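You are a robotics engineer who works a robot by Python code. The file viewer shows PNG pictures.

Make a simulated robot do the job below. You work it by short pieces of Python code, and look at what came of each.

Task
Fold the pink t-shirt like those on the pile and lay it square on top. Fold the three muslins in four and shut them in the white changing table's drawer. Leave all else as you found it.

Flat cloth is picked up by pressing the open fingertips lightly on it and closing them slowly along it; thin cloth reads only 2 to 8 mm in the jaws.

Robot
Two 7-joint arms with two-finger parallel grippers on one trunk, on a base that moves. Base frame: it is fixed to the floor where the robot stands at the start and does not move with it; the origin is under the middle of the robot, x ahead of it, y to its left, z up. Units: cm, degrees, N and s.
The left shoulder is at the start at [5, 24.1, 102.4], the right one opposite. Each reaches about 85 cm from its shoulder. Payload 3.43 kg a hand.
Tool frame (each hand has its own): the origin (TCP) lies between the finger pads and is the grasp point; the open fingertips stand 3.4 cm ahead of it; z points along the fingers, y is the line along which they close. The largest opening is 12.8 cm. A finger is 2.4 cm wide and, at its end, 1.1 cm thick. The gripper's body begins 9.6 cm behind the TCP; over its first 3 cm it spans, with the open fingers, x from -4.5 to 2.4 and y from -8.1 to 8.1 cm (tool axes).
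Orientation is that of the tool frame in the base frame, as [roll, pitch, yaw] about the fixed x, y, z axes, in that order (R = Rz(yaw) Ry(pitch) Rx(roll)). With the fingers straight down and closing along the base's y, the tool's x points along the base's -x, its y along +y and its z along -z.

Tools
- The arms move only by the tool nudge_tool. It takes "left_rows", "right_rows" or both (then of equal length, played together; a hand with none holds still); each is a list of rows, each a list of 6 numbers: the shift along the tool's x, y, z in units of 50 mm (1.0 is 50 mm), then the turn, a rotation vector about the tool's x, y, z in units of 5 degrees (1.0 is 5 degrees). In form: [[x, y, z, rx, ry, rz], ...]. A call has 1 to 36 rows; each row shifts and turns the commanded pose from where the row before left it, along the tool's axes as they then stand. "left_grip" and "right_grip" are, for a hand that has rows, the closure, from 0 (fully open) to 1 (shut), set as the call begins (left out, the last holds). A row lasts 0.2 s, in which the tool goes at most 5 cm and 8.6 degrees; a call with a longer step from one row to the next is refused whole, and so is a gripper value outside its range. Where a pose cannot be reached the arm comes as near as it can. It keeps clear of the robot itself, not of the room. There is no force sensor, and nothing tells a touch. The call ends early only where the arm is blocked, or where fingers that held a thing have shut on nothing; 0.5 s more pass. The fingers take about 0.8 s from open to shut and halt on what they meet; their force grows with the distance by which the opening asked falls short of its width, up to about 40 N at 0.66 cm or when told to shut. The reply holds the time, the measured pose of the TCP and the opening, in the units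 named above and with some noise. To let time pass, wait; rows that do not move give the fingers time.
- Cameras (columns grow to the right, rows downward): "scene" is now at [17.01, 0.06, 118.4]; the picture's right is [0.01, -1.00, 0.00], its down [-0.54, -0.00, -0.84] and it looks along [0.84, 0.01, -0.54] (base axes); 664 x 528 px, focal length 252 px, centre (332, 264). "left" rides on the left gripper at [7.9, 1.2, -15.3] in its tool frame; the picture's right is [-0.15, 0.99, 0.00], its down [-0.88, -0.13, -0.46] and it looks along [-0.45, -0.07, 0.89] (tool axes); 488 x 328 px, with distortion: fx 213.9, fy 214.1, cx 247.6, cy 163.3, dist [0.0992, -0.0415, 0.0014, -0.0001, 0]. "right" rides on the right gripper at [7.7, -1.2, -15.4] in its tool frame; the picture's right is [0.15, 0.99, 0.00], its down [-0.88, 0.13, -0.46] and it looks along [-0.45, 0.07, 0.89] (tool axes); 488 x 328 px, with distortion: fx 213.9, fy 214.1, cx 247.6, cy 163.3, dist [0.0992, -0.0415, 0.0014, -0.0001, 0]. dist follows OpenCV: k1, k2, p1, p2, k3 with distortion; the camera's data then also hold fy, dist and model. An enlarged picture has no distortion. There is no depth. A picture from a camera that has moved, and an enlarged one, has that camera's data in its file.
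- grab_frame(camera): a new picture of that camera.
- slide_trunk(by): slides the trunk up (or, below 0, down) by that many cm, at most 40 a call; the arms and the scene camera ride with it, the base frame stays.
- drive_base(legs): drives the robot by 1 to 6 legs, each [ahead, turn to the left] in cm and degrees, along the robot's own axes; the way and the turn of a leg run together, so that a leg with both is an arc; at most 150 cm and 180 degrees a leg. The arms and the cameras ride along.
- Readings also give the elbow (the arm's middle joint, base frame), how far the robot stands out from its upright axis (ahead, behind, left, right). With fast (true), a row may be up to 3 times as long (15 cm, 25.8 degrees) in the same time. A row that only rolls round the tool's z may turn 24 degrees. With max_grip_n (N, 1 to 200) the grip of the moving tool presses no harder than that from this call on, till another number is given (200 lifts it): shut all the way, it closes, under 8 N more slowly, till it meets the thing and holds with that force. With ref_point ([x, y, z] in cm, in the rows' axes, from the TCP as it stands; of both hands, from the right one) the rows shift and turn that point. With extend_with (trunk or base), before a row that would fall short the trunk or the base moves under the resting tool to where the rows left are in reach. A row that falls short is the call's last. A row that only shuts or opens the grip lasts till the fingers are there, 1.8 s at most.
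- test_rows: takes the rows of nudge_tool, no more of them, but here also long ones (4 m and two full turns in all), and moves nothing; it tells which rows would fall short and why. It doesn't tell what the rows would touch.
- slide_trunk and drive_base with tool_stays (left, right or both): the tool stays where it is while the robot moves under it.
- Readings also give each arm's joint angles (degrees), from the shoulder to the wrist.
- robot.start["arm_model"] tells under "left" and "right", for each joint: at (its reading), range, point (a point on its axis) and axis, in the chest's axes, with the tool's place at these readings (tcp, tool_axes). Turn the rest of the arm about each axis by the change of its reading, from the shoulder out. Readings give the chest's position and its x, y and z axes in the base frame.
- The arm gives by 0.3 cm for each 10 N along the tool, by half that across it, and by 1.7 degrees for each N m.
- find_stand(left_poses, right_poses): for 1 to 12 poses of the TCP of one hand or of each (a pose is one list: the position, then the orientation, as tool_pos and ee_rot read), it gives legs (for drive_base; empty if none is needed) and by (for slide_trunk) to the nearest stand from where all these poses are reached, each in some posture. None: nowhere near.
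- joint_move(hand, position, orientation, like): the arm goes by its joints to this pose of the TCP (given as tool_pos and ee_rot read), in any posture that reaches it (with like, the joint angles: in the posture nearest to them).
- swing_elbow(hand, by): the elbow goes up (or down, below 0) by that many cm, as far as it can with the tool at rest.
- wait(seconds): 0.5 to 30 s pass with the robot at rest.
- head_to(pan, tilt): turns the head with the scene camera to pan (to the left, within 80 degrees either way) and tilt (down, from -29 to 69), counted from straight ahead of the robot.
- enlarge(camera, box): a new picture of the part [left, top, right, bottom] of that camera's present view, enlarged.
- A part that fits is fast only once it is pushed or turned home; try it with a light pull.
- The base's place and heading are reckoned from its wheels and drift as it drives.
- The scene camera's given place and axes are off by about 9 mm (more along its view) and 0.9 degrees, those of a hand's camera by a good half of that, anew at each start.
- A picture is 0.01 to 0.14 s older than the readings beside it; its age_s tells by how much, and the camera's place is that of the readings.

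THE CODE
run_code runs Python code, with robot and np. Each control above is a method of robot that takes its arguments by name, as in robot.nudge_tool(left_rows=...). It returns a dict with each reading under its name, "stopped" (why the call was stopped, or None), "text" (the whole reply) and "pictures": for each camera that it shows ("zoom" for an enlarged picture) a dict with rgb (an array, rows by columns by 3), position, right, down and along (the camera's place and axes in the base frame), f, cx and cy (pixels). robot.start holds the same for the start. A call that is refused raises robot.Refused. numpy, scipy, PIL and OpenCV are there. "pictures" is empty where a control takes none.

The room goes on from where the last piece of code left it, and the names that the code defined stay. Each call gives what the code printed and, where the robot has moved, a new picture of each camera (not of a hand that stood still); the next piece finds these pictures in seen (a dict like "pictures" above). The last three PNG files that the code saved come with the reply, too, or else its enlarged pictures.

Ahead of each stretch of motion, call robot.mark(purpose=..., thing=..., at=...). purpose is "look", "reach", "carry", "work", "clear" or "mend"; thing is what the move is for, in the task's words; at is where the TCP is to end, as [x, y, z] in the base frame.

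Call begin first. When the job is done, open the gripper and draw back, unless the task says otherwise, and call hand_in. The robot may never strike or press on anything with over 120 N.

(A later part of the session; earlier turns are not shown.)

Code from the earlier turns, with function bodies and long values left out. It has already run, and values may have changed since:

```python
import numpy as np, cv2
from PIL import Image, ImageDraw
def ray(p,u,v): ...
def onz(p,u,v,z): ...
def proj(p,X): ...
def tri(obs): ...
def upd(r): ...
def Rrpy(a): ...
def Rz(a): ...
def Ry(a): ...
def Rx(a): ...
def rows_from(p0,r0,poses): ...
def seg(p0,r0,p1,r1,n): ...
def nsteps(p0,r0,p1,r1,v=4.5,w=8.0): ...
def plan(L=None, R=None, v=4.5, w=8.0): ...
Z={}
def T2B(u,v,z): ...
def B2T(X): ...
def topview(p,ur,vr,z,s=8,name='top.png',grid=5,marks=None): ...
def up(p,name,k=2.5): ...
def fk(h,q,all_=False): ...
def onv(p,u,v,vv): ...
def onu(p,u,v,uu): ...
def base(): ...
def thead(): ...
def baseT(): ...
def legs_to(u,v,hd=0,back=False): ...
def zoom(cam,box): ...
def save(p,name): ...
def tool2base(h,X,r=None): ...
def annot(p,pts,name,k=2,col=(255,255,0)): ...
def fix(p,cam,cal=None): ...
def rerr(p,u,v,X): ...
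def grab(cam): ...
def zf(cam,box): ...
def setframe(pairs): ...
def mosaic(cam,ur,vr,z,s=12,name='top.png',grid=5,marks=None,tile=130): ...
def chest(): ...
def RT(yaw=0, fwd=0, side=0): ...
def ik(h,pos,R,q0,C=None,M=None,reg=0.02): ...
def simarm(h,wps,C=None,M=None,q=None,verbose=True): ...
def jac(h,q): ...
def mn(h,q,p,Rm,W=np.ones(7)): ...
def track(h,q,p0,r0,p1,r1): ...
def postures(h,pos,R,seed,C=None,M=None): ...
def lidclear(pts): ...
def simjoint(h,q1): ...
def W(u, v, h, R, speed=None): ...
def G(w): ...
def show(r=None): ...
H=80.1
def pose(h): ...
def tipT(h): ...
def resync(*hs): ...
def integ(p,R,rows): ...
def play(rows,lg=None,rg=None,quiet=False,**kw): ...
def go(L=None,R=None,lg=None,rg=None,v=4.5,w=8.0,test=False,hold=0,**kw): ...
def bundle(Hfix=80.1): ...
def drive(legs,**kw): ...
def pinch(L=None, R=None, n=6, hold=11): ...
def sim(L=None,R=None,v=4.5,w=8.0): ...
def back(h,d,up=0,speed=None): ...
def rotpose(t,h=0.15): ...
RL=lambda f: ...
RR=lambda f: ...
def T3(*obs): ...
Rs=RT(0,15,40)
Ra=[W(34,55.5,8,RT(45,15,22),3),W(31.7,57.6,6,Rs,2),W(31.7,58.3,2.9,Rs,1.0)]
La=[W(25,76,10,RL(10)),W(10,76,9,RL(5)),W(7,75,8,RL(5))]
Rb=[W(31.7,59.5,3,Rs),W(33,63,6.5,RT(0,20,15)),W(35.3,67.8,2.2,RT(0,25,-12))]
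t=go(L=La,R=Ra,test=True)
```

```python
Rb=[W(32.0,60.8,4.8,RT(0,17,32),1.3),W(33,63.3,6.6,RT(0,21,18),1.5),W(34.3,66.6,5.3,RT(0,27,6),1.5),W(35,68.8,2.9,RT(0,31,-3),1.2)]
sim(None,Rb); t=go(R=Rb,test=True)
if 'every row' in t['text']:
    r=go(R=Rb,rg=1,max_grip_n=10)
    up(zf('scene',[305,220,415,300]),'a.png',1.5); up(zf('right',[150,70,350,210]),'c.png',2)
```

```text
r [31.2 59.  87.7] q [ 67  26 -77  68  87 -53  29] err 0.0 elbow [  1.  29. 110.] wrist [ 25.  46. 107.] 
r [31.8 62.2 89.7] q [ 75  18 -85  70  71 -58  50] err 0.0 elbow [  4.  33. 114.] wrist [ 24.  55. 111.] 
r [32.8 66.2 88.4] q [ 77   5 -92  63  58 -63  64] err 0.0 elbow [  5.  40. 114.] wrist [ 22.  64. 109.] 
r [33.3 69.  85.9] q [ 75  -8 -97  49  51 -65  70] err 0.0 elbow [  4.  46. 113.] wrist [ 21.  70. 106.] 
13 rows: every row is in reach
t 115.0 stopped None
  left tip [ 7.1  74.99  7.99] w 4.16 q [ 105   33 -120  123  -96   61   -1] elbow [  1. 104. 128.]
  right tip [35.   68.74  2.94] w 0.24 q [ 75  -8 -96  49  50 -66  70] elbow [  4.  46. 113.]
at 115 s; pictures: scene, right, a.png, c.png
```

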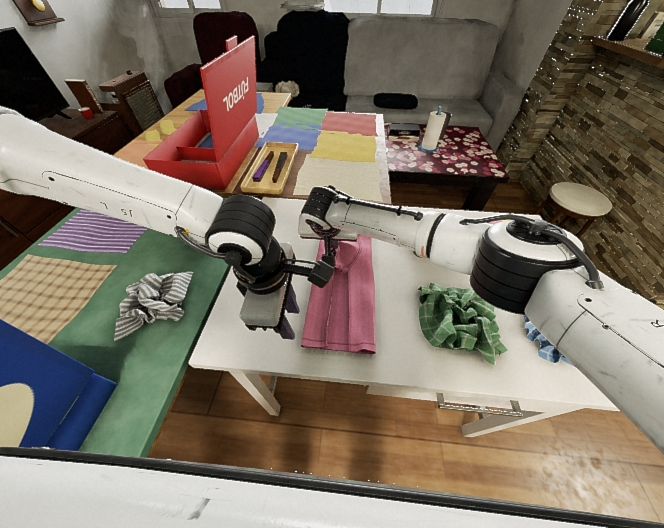

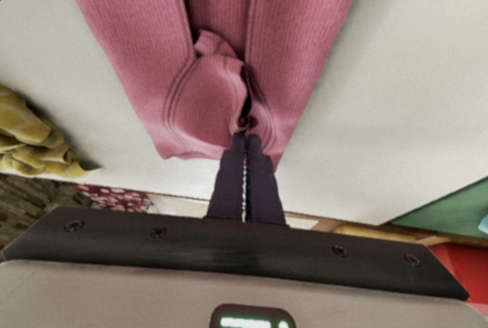

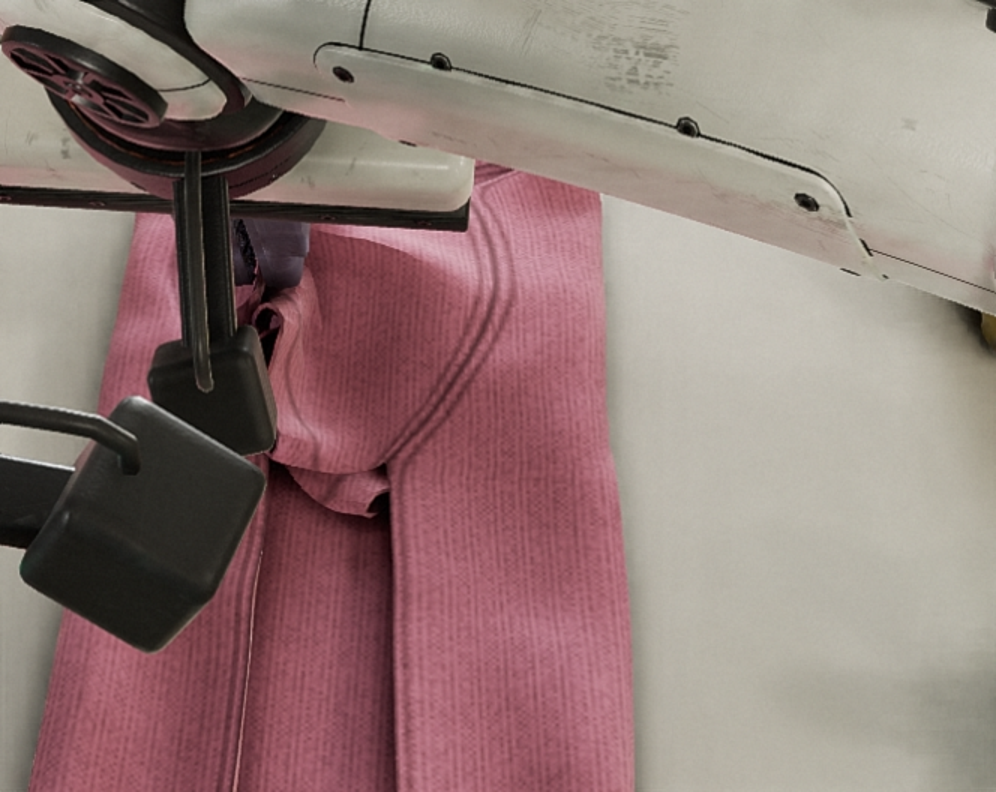

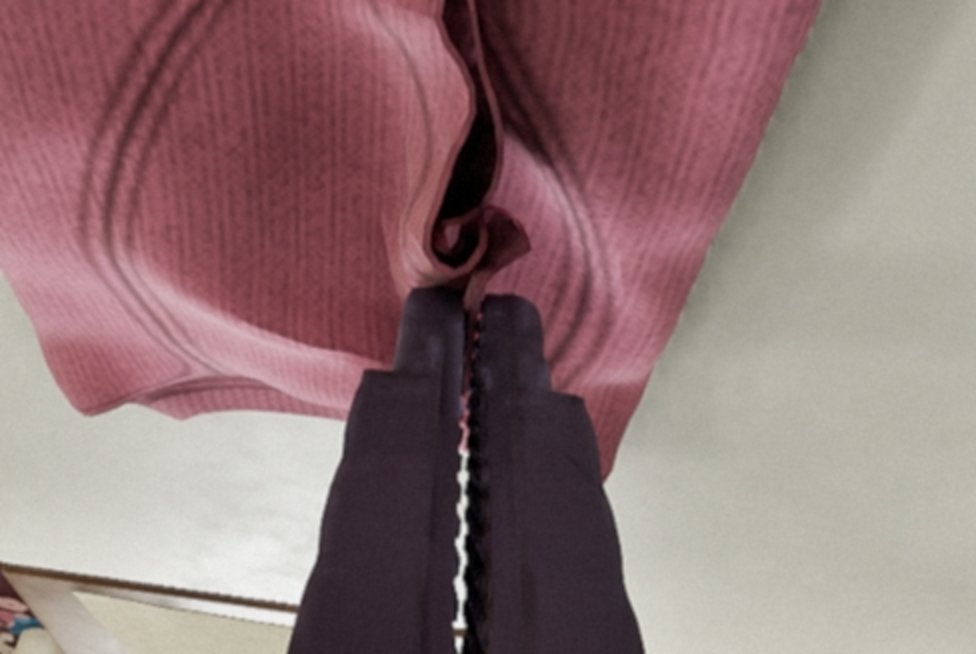

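```python
r=go(R=[W(35,67.6,2.3,RT(0,31,-3),0.6)])
Rb=[W(35,67.9,2.5,RT(0,31,-3),0.2),W(33.8,68.3,5,RT(0,30,-3),1.3),W(26,62,9,RT(35,20,2),3),W(10,55,8,RR(5),4)]
t=go(R=Rb,test=True)
r=go(R=Rb,rg=G(2.6),max_grip_n=200)
mosaic('scene',(-3,48),(45,90),H+0.6,s=14,name='a.png'); up(zf('scene',[305,220,415,300]),'b.png',1.5)
```

```text
t 116.0 stopped None
  left tip [ 7.1  75.01  7.99] w 4.16 q [ 105   33 -120  123  -96   61   -1] elbow [  1. 104. 128.]
  right tip [35.1  67.52  2.35] w 0.24 q [ 74  -5 -97  52  49 -65  70] elbow [  4.  45. 113.]
18 rows: every row is in reach
t 120.3 stopped None
  left tip [ 7.11 75.01  7.99] w 4.16 q [ 105   33 -120  123  -96   61   -1] elbow [  1. 104. 127.]
  right tip [10.09 54.85  8.  ] w 2.56 q [  88   35 -100  116   79  -76   -8] elbow [  1.  24. 120.]
at 120 s; pictures: scene, right, a.png, b.png
```

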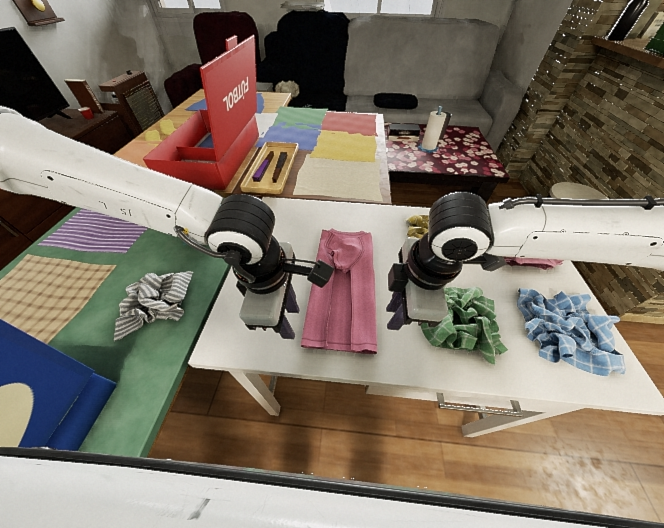

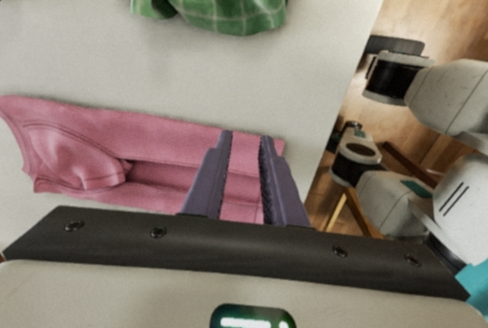

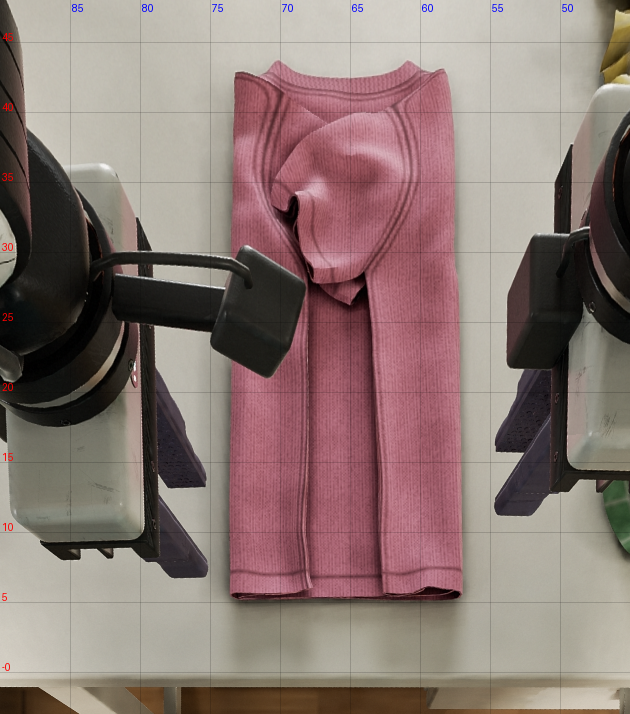

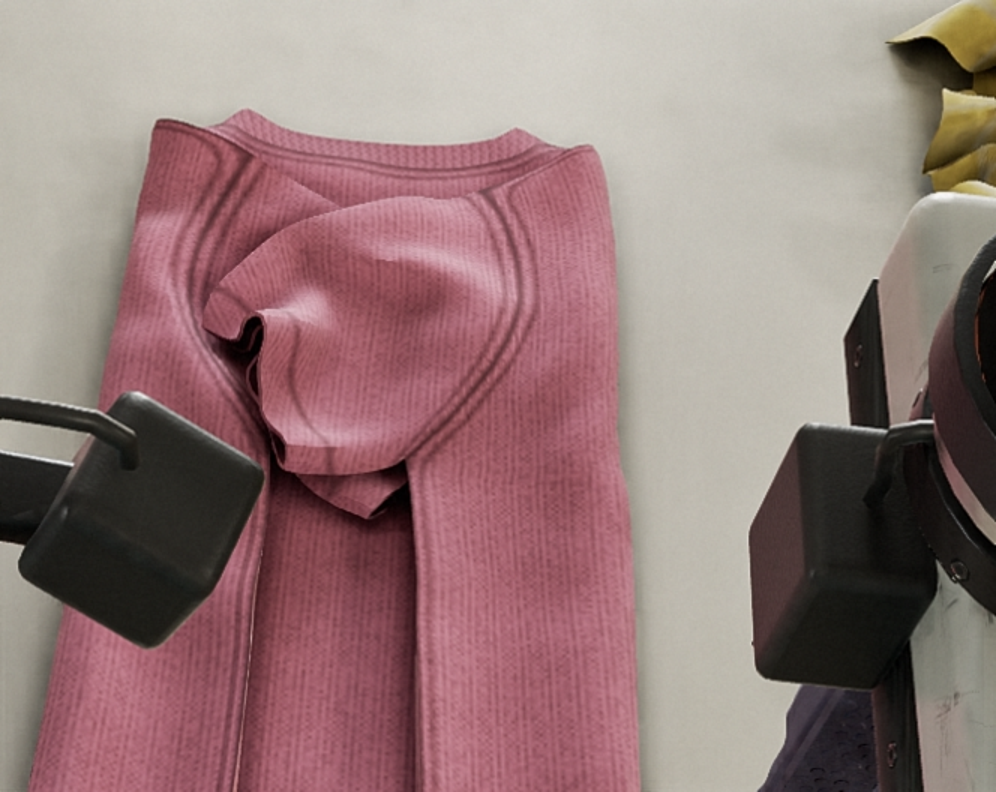

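```python
vL,vR=72.1,58.6
RL=lambda f:RT(90,f,-4.5); RR=lambda f:RT(90,f,4.5)
La=[W(6.1,vL+0.5,4,RL(5),2.5),W(6.1,vL,1.5,RL(5),1.5),W(6.1,vL,0.0,RL(5),0.8)]; Ra=[W(6.3,vR-0.7,4,RR(5),2.5),W(6.1,vR,1.5,RR(5),1.5),W(6.1,vR,0.0,RR(5),0.8)]
Lb=[W(0,vL,0.8,RL(5),1.5),W(1,vL,4,RL(3),1.6),W(4.5,vL,9,RL(0),2),W(10,vL,12,RL(-4),2)]
Rb=[W(0,vR,0.8,RR(5),1.5),W(1,vR,4,RR(3),1.6),W(4.5,vR,9,RR(0),2),W(10,vR,12,RR(-4),2)]
sim(La+Lb,Ra+Rb); t=go(L=La+Lb,R=Ra+Rb,test=True)
if 'every row' in t['text']:
    robot.mark(purpose='reach',thing='pink t-shirt',at=list(La[-1][0]))
    r=go(L=La,R=Ra,lg=G(4.2),rg=G(4.2),max_grip_n=200)
    r=pinch(True,True,hold=10)
    Z['l6']=zoom('left',[170,80,330,190]);Z['r6']=zoom('right',[170,80,330,190])
```

```text
l [ 5.8 72.9 87.5] q [ 100   27 -121  121 -103   58    5] err 0.0 elbow [  3. 101. 125.] wrist [  4.  75. 111.] lid 14.9
l [ 5.8 72.4 85. ] q [  96   25 -123  118 -106   57    7] err 0.0 elbow [  4. 100. 123.] wrist [  4.  74. 108.] lid 14.9
l [ 5.8 72.4 83.5] q [  94   25 -124  117 -108   56    8] err 0.0 elbow [  4. 100. 122.] wrist [  4.  74. 107.] lid 14.4
l [-0.3 72.4 84.3] q [  94   24 -125  128 -116   60   21] err 0.0 elbow [  4. 100. 122.] wrist [ -2.  74. 108.] lid 14.3
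l [ 0.8 72.4 87.5] q [  99   26 -122  128 -106   60   14] err 0.0 elbow [  3. 101. 125.] wrist [ -0.  74. 111.] lid 15.0
l [ 4.5 72.4 92.5] q [ 105   29 -116  121  -88   63   -1] err 0.0 elbow [  2. 102. 128.] wrist [  4.  74. 116.] lid 15.2
l [10.2 72.4 95.5] q [ 105   28 -112  106  -76   69  -17] err 0.0 elbow [  2. 101. 128.] wrist [ 12.  74. 119.] lid 15.4
r [ 6.  57.6 87.5] q [  83   30 -103  119   71  -74    2] err 0.0 elbow [  2.  26. 117.] wrist [  4.  56. 111.] 
r [ 5.8 58.3 85. ] q [  80   28 -105  116   68  -72    3] err 0.0 elbow [  3.  27. 116.] wrist [  4.  56. 108.] 
r [ 5.8 58.3 83.5] q [  78   28 -106  115   66  -71    3] err 0.0 elbow [  2.  28. 115.] wrist [  4.  56. 107.] 
r [-0.3 58.3 84.3] q [  77   28 -108  126   61  -75   14] err 0.0 elbow [  2.  28. 115.] wrist [ -2.  56. 108.] 
r [ 0.8 58.3 87.5] q [  81   29 -104  126   69  -76   10] err 0.0 elbow [  3.  27. 117.] wrist [ -0.  56. 111.] 
r [ 4.5 58.3 92.5] q [ 87  30 -97 119  83 -79   0] err 0.0 elbow [  3.  27. 120.] wrist [  5.  56. 116.] 
r [10.2 58.3 95.5] q [ 90  27 -94 105  93 -83 -13] err 0.0 elbow [  3.  28. 121.] wrist [ 12.  56. 119.] 
23 rows: every row is in reach
t 122.1 stopped None
  left tip [ 6.16 72.09  0.25] w 4.16 q [  95   25 -124  117 -108   56    8] elbow [  4. 100. 123.]
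  right tip [ 6.18 58.5   0.25] w 4.16 q [  79   28 -106  115   66  -71    2] elbow [  2.  27. 115.]
t 126.9 stopped None
  left tip [ 6.22 72.08  0.23] w 0.72 q [  94   25 -124  117 -109   56    7] elbow [  4. 100. 122.]
  right tip [ 6.17 58.51  0.25] w 0.48 q [  79   28 -106  115   66  -71    2] elbow [  2.  27. 115.]
at 127 s; pictures: scene, right, left, 266_zoom.png, 267_zoom.png
```

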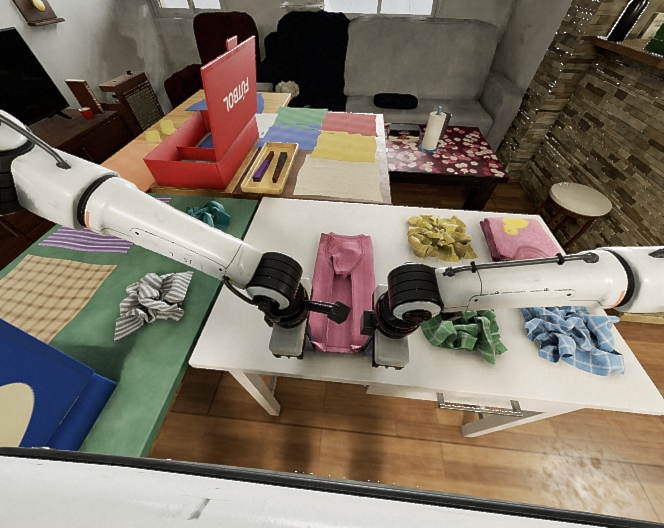

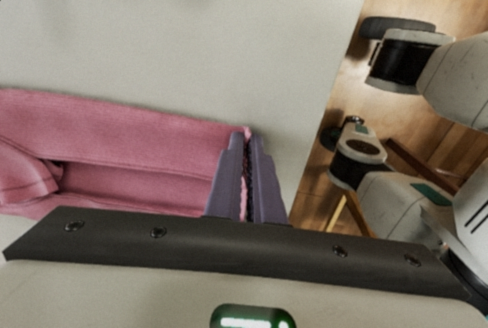

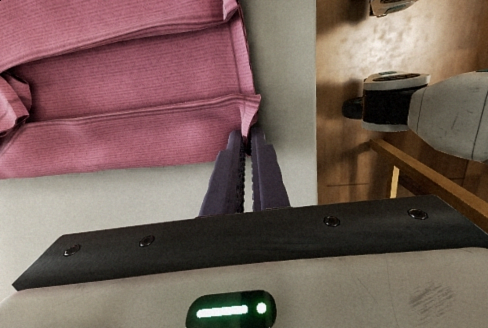

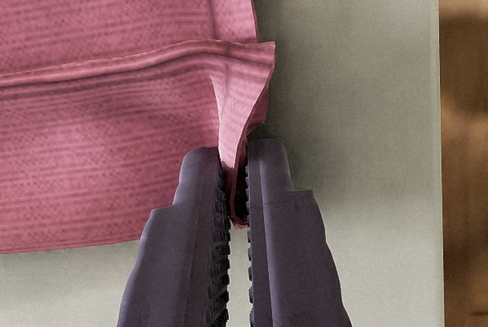

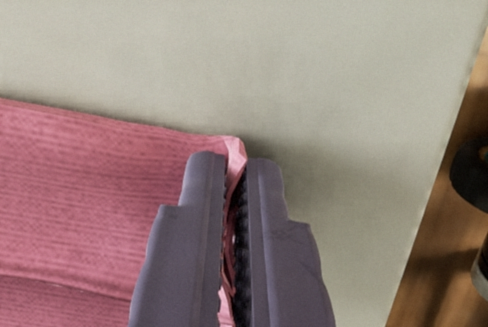

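```python
robot.mark(purpose='work',thing='pink t-shirt',at=list(W(30,vL,2.2,RL(-20))[0]))
r=go(L=Lb,R=Rb,lg=1,rg=1,max_grip_n=12)
mosaic('scene',(-3,48),(45,90),H+0.6,s=12,name='a.png')
r=drive([[12,0]])
mosaic('left',(5,45),(50,85),H+0.5,s=14,name='b.png')
mosaic('right',(5,45),(50,85),H+0.5,s=14,name='c.png')
```

```text
t 130.7 stopped None
  left tip [10.   72.1  11.97] w 0.44 q [ 105   28 -112  107  -76   69  -17] elbow [  2. 101. 128.]
  right tip [10.11 58.5  12.03] w 0.44 q [ 89  28 -94 104  94 -83 -14] elbow [  3.  28. 121.]
t 133.5 stopped None
  left tip [22.21 72.04 11.81] w 0.44 q [ 105   28 -112  106  -76   69  -17] elbow [ 14. 101. 128.]
  right tip [22.28 58.37 11.92] w 0.44 q [ 89  28 -93 104  94 -83 -14] elbow [ 15.  27. 121.]
base (array([-18.2 ,  63.88]), np.float64(-0.30680422274560826)) [48.0, 28.0, 44.0, 42.0]
at 134 s; pictures: scene, right, left, a.png, b.png, c.png
```

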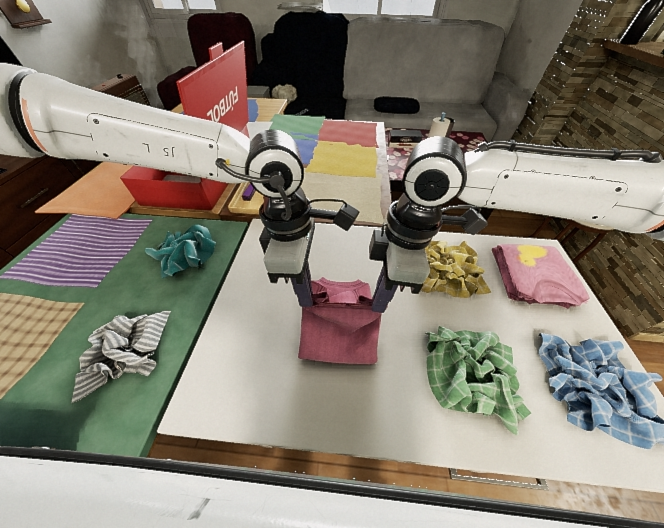

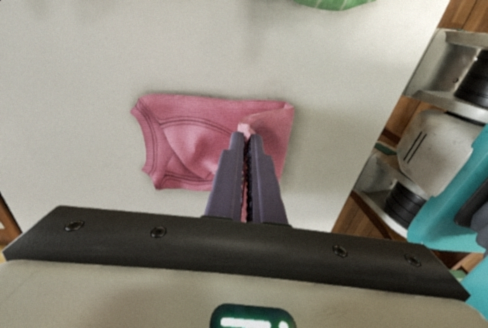

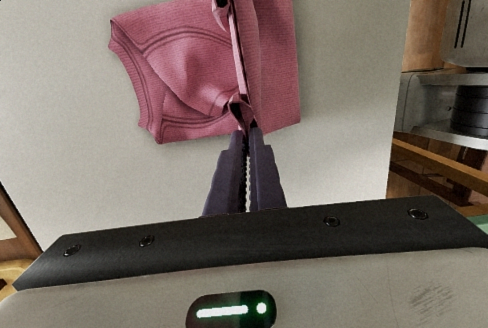

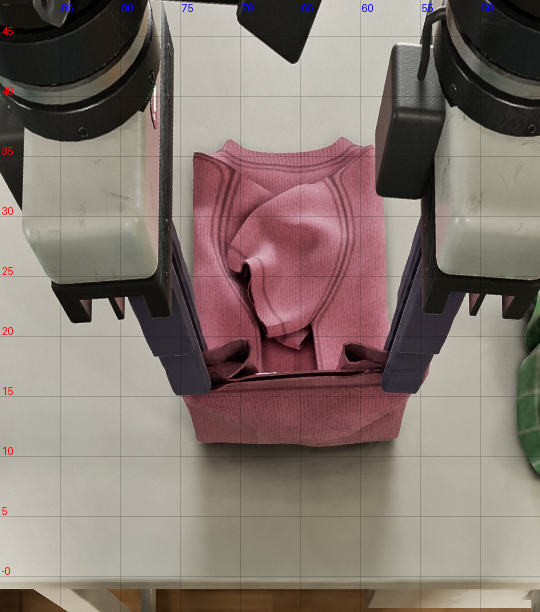

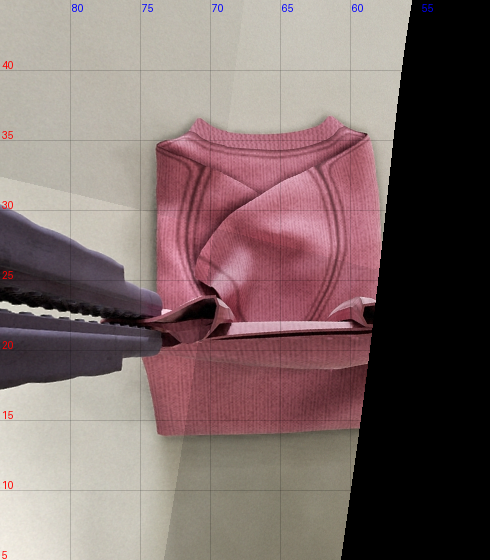

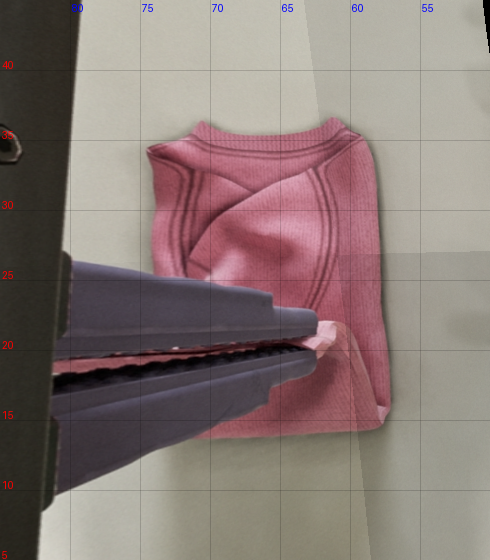

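```python
vL,vR=72.7,59.2
La=[W(26.5,vL-0.2,9.5,RL(-10),1.8),W(30,vL,5.5,RL(-16),1.6),W(31.5,vL,2.2,RL(-19),1.3)]
Ra=[W(26.7,vR-0.3,9.5,RR(-10),1.8),W(30.3,vR,5.5,RR(-16),1.6),W(31.9,vR,2.2,RR(-19),1.3)]
sim(La,Ra); t=go(L=La,R=Ra,test=True)
if 'every row' in t['text']:
    r=go(L=La,R=Ra)
    mosaic('scene',(8,45),(48,84),H+1,s=18,name='a.png')
    up(zf('left',[130,0,420,200]),'b.png',2);up(zf('right',[150,70,420,230]),'c.png',2)
```

```text
l [27.1 72.8 92.9] q [  99   24 -111   89  -70   73  -31] err 0.0 elbow [ 16.  99. 125.] wrist [ 31.  75. 116.] lid 17.7
l [30.9 73.  88.9] q [  91   16 -111   67  -66   78  -44] err 0.0 elbow [ 17.  95. 121.] wrist [ 37.  75. 111.] lid 17.7
l [32.6 73.  85.5] q [  85   10 -111   53  -64   81  -52] err 0.0 elbow [ 18.  92. 118.] wrist [ 40.  75. 108.] lid 17.8
r [27.3 58.6 92.9] q [ 86  21 -94  85  98 -85 -26] err 0.0 elbow [ 17.  31. 119.] wrist [ 31.  57. 116.] 
r [31.2 58.9 88.9] q [ 82  12 -94  62 101 -87 -40] err 0.0 elbow [ 17.  35. 117.] wrist [ 38.  57. 111.] 
r [33.  58.9 85.5] q [ 78   5 -95  46 101 -89 -50] err 0.0 elbow [ 17.  39. 115.] wrist [ 41.  57. 108.] 
10 rows: every row is in reach
t 137.5 stopped None
  left tip [31.23 72.66  2.42] w 0.44 q [  85   11 -110   54  -65   81  -51] elbow [ 18.  92. 118.]
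  right tip [31.68 59.2   2.34] w 0.44 q [ 77   6 -93  46 100 -89 -50] elbow [ 17.  39. 114.]
at 138 s; pictures: scene, right, left, a.png, b.png, c.png
```

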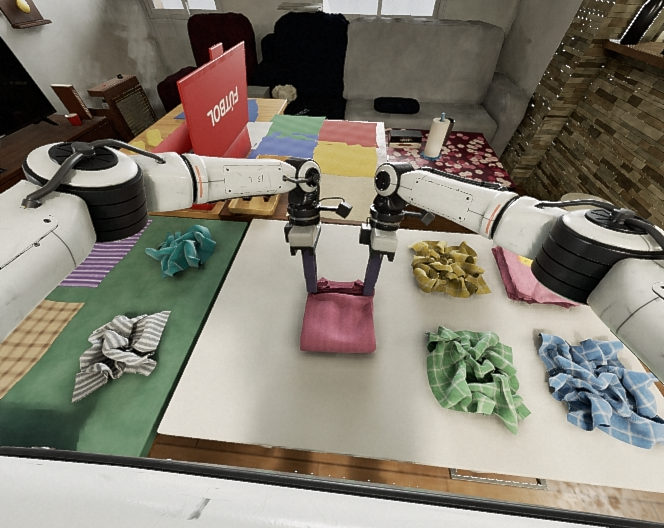

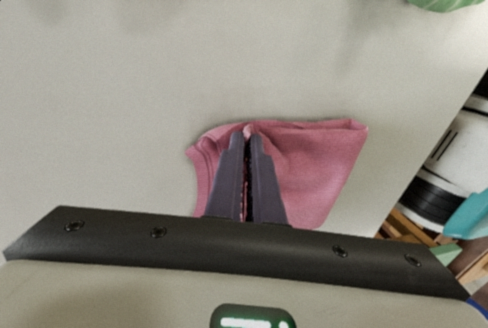

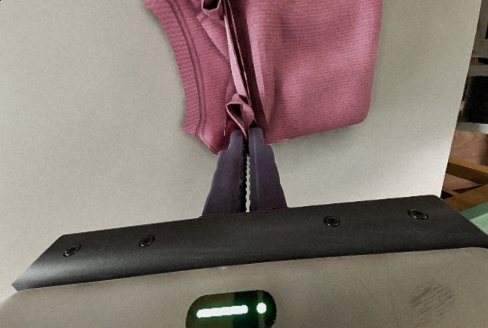

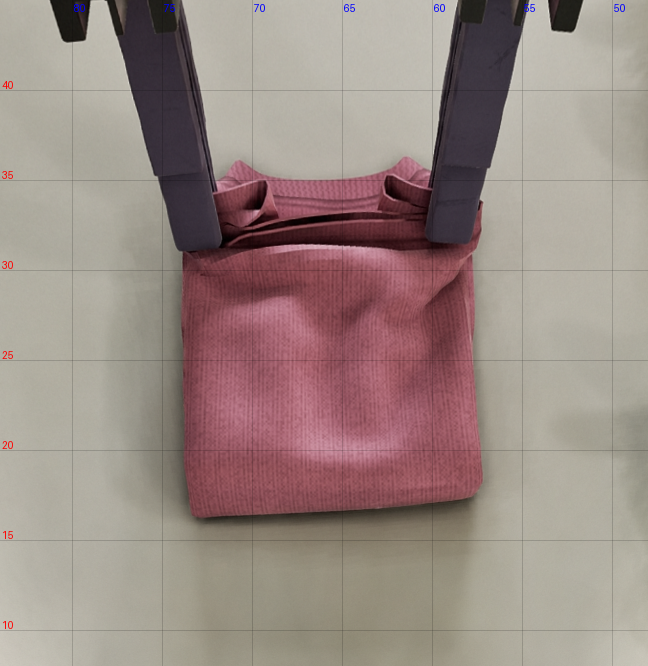

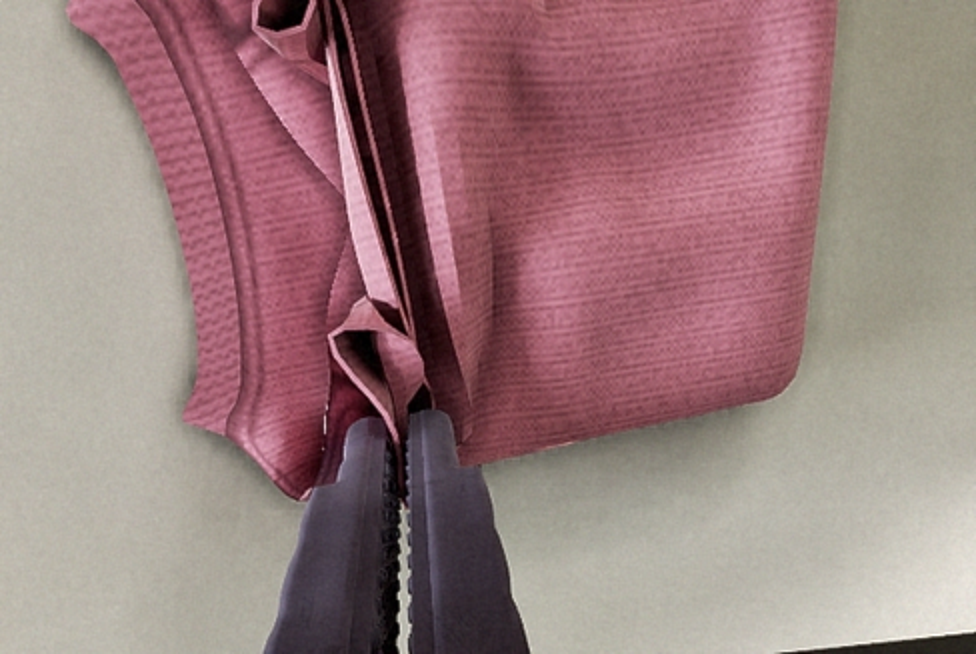

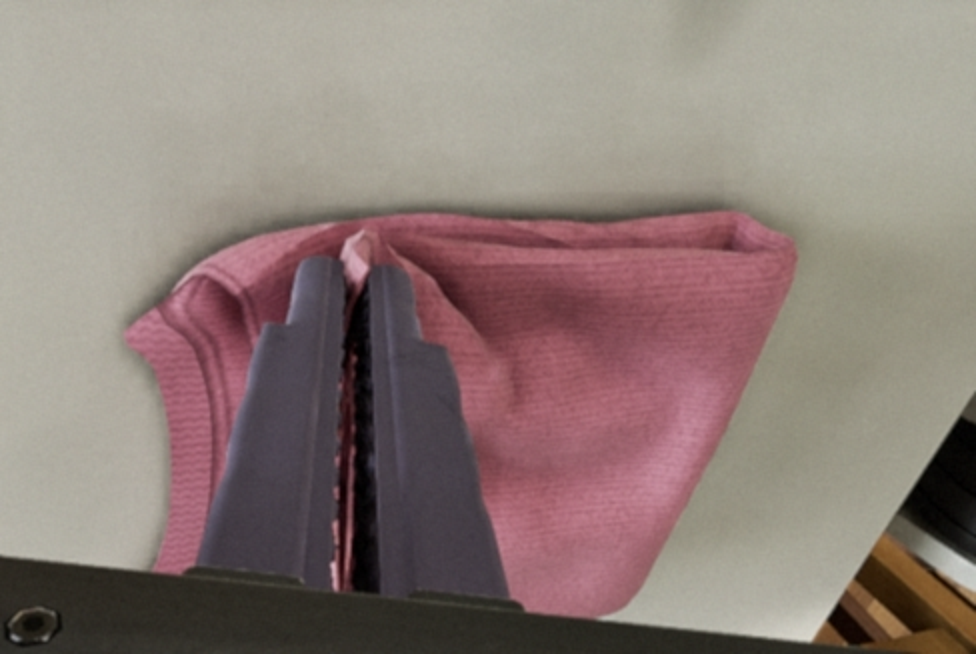

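```python
r=go(L=[W(32.4,vL,2.3,RL(-19),0.6)],R=[W(32.0,vR,2.3,RR(-19),0.6)])
robot.mark(purpose='reach',thing='pink t-shirt',at=list(W(33.8,vL,0.5,RL(-11))[0]))
La=[W(32.6,vL,3.0,RL(-17)),W(33.7,vL-0.2,3.2,RL(-13),0.6),W(33.7,vL-0.2,3.1,RL(-11),0.6)]
Ra=[W(32.3,vR,3.0,RR(-17)),W(33.8,vR+0.1,3.2,RR(-13),0.6),W(33.9,vR+0.1,3.1,RR(-11),0.6)]
r=go(L=La,R=Ra,lg=G(5.2),rg=G(5.2),max_grip_n=200)
mosaic('scene',(8,45),(48,84),H+1,s=18,name='a.png')
up(zf('left',[130,0,420,200]),'b.png',2);up(zf('right',[150,70,420,230]),'c.png',2)
```

```text
t 138.5 stopped None
  left tip [32.14 72.62  2.52] w 0.44 q [  84    9 -110   49  -65   83  -53] elbow [ 18.  92. 118.]
  right tip [31.81 59.18  2.45] w 0.44 q [ 77   5 -93  46 100 -90 -50] elbow [ 17.  39. 114.]
t 139.9 stopped None
  left tip [33.44 72.48  3.31] w 5.2 q [  88   13 -111   60  -70   75  -47] elbow [ 17.  94. 120.]
  right tip [33.7  59.31  3.26] w 5.16 q [ 80   9 -95  55  97 -83 -45] elbow [ 17.  37. 116.]
at 140 s; pictures: scene, right, left, a.png, b.png, c.png
```

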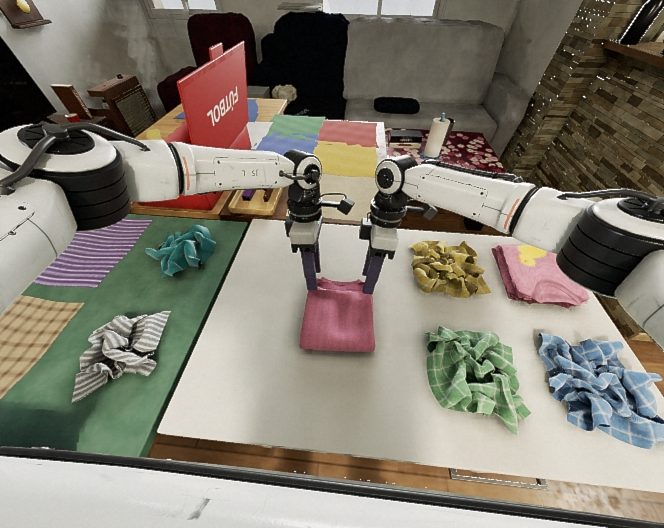

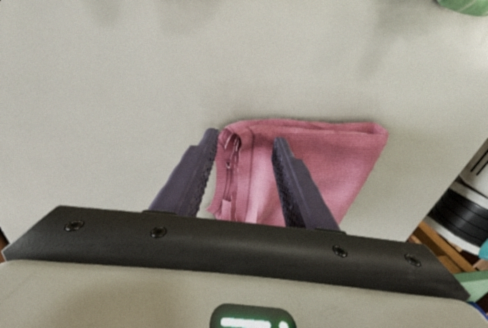

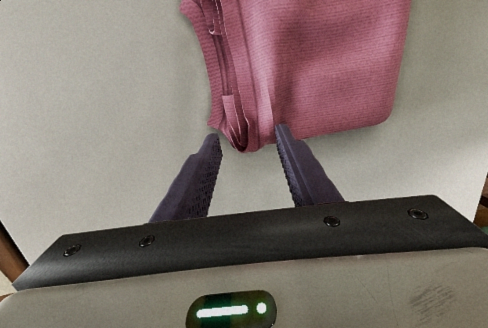

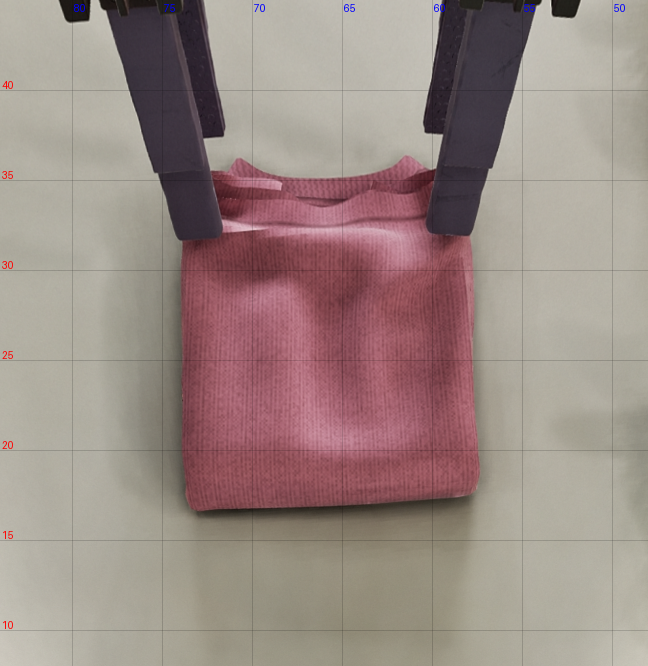

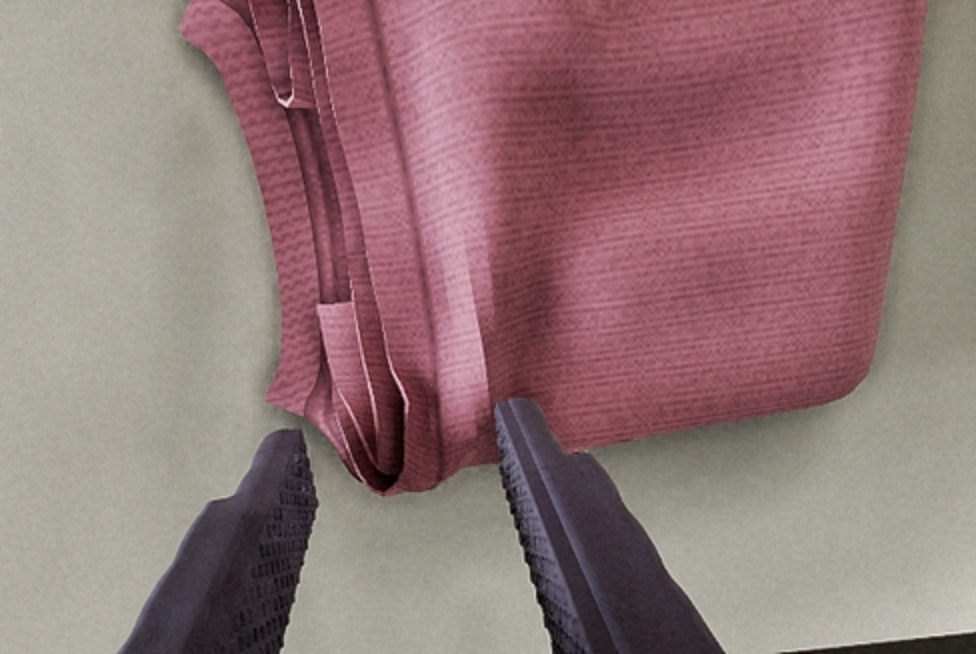

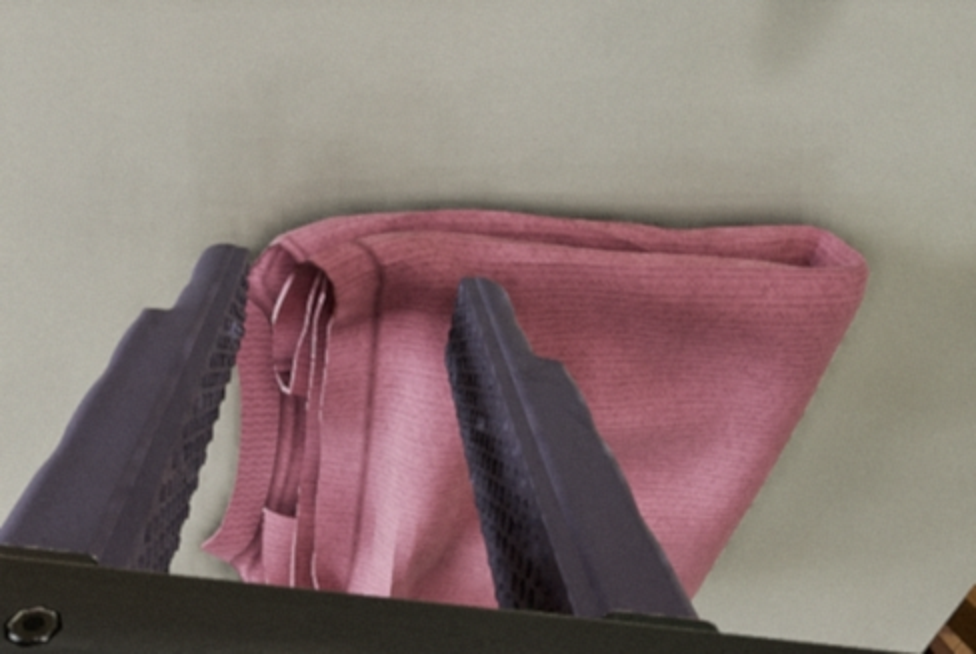

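```python
resync(); vL,vR=72.5,59.5
La=[W(33.7,vL,1.8,RL(-11),0.8),W(33.7,vL,0.4,RL(-11),0.6)];Ra=[W(34.0,vR,1.8,RR(-11),0.8),W(34.0,vR,0.4,RR(-11),0.6)]
r=go(L=La,R=Ra)
a=zoom('left',[170,80,330,190]);b=zoom('right',[170,80,330,190])
r=pinch(True,True,hold=13,n=7)
c=zoom('left',[170,80,330,190]);d=zoom('right',[170,80,330,190])
def tile(ps,name='a.png',cols=2):
    ims=[p['rgb'] if isinstance(p,dict) else np.array(p) for p in ps]; h=max(i.shape[0] for i in ims); w=max(i.shape[1] for i in ims)
    I=Image.new('RGB',(w*cols,h*int(np.ceil(len(ims)/cols))))
    for k,i in enumerate(ims): I.paste(Image.fromarray(i),((k%cols)*w,(k//cols)*h))
    I.save(name)
tile([a,b,c,d])
```

```text
t 141.1 stopped None
  left tip [33.72 72.42  0.68] w 5.16 q [  85   11 -111   56  -70   74  -49] elbow [ 17.  93. 118.]
  right tip [33.96 59.47  0.67] w 5.16 q [ 77   7 -95  51  95 -81 -47] elbow [ 17.  38. 114.]
t 146.9 stopped None
  left tip [33.69 72.43  0.58] w 1.28 q [  85   12 -111   56  -70   74  -49] elbow [ 17.  93. 118.]
  right tip [33.9  59.55  0.64] w 1.04 q [ 77   7 -95  50  96 -82 -48] elbow [ 17.  38. 114.]
at 147 s; pictures: scene, right, left, a.png
```

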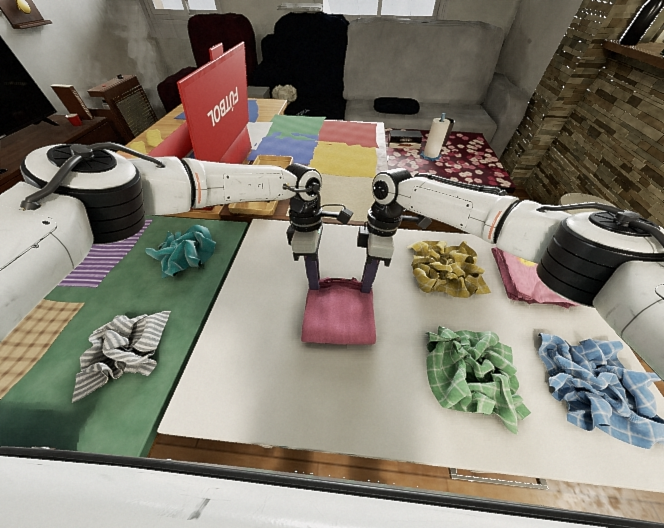

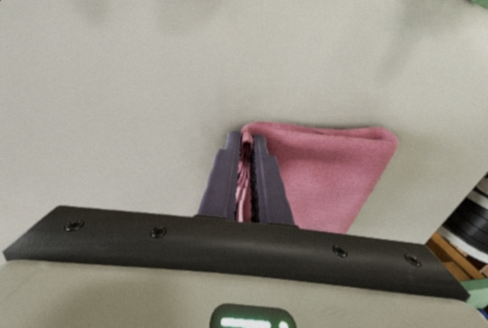

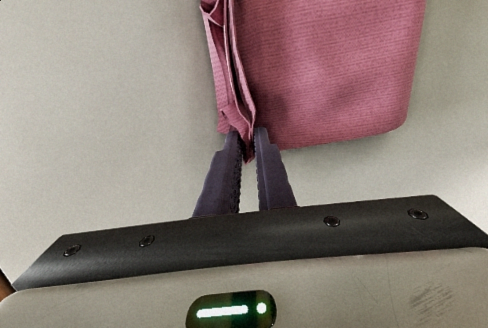

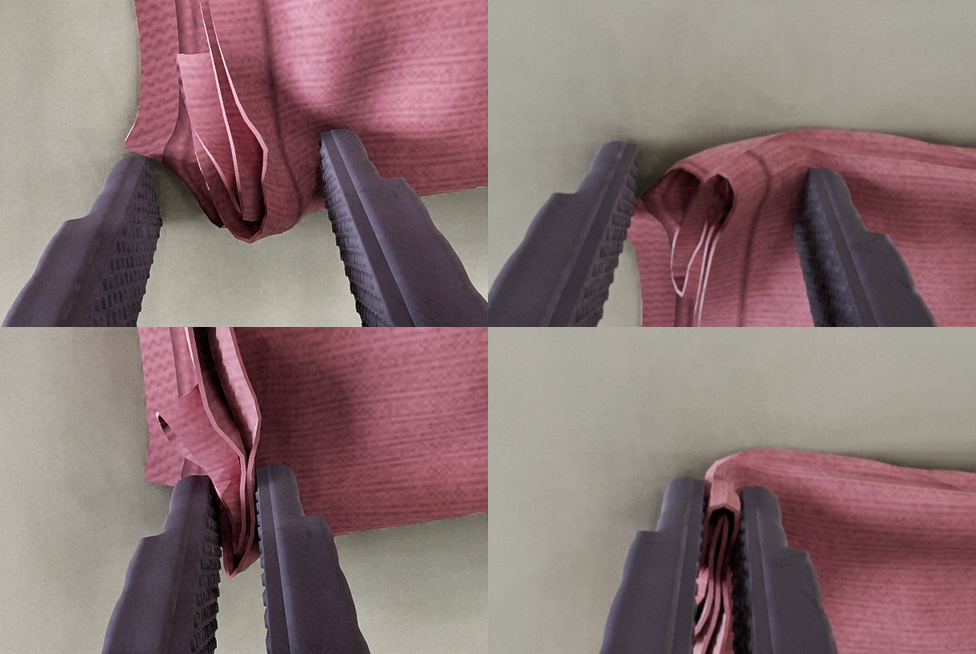

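```python
robot.mark(purpose='carry',thing='pink t-shirt',at=list(W(37,21,5,RL(40))[0]))
r=pinch(True,True,hold=2,n=20)
La=[W(33,vL,4,RL(-8),1.5),W(30,vL,11,RL(-3),2.2),W(25,vL,18,RL(4),2.5),W(22,vL,27,RL(10),2.5)]
Ra=[W(33.2,vR,4,RR(-8),1.5),W(30.1,vR,11,RR(-3),2.2),W(25,vR,18,RR(4),2.5),W(22,vR,27,RR(10),2.5)]
r=go(L=La,R=Ra)
tile([zf('scene',[270,170,410,330]),zf('left',[130,0,370,200]),zf('right',[130,70,370,230])])
```

```text
t 148.2 stopped None
  left tip [33.65 72.41  0.71] w 0.8 q [  85   12 -111   56  -70   74  -49] elbow [ 17.  93. 118.]
  right tip [33.89 59.59  0.72] w 0.72 q [ 77   7 -95  50  95 -82 -47] elbow [ 17.  38. 114.]
t 151.8 stopped None
  left tip [21.91 72.57 26.94] w 0.76 q [ 124   33 -103  117  -71   77  -10] elbow [ 10. 104. 136.]
  right tip [21.88 59.5  26.97] w 0.72 q [107  27 -84 113  99 -92  -4] elbow [ 14.  28. 130.]
at 152 s; pictures: scene, right, left, a.png
```

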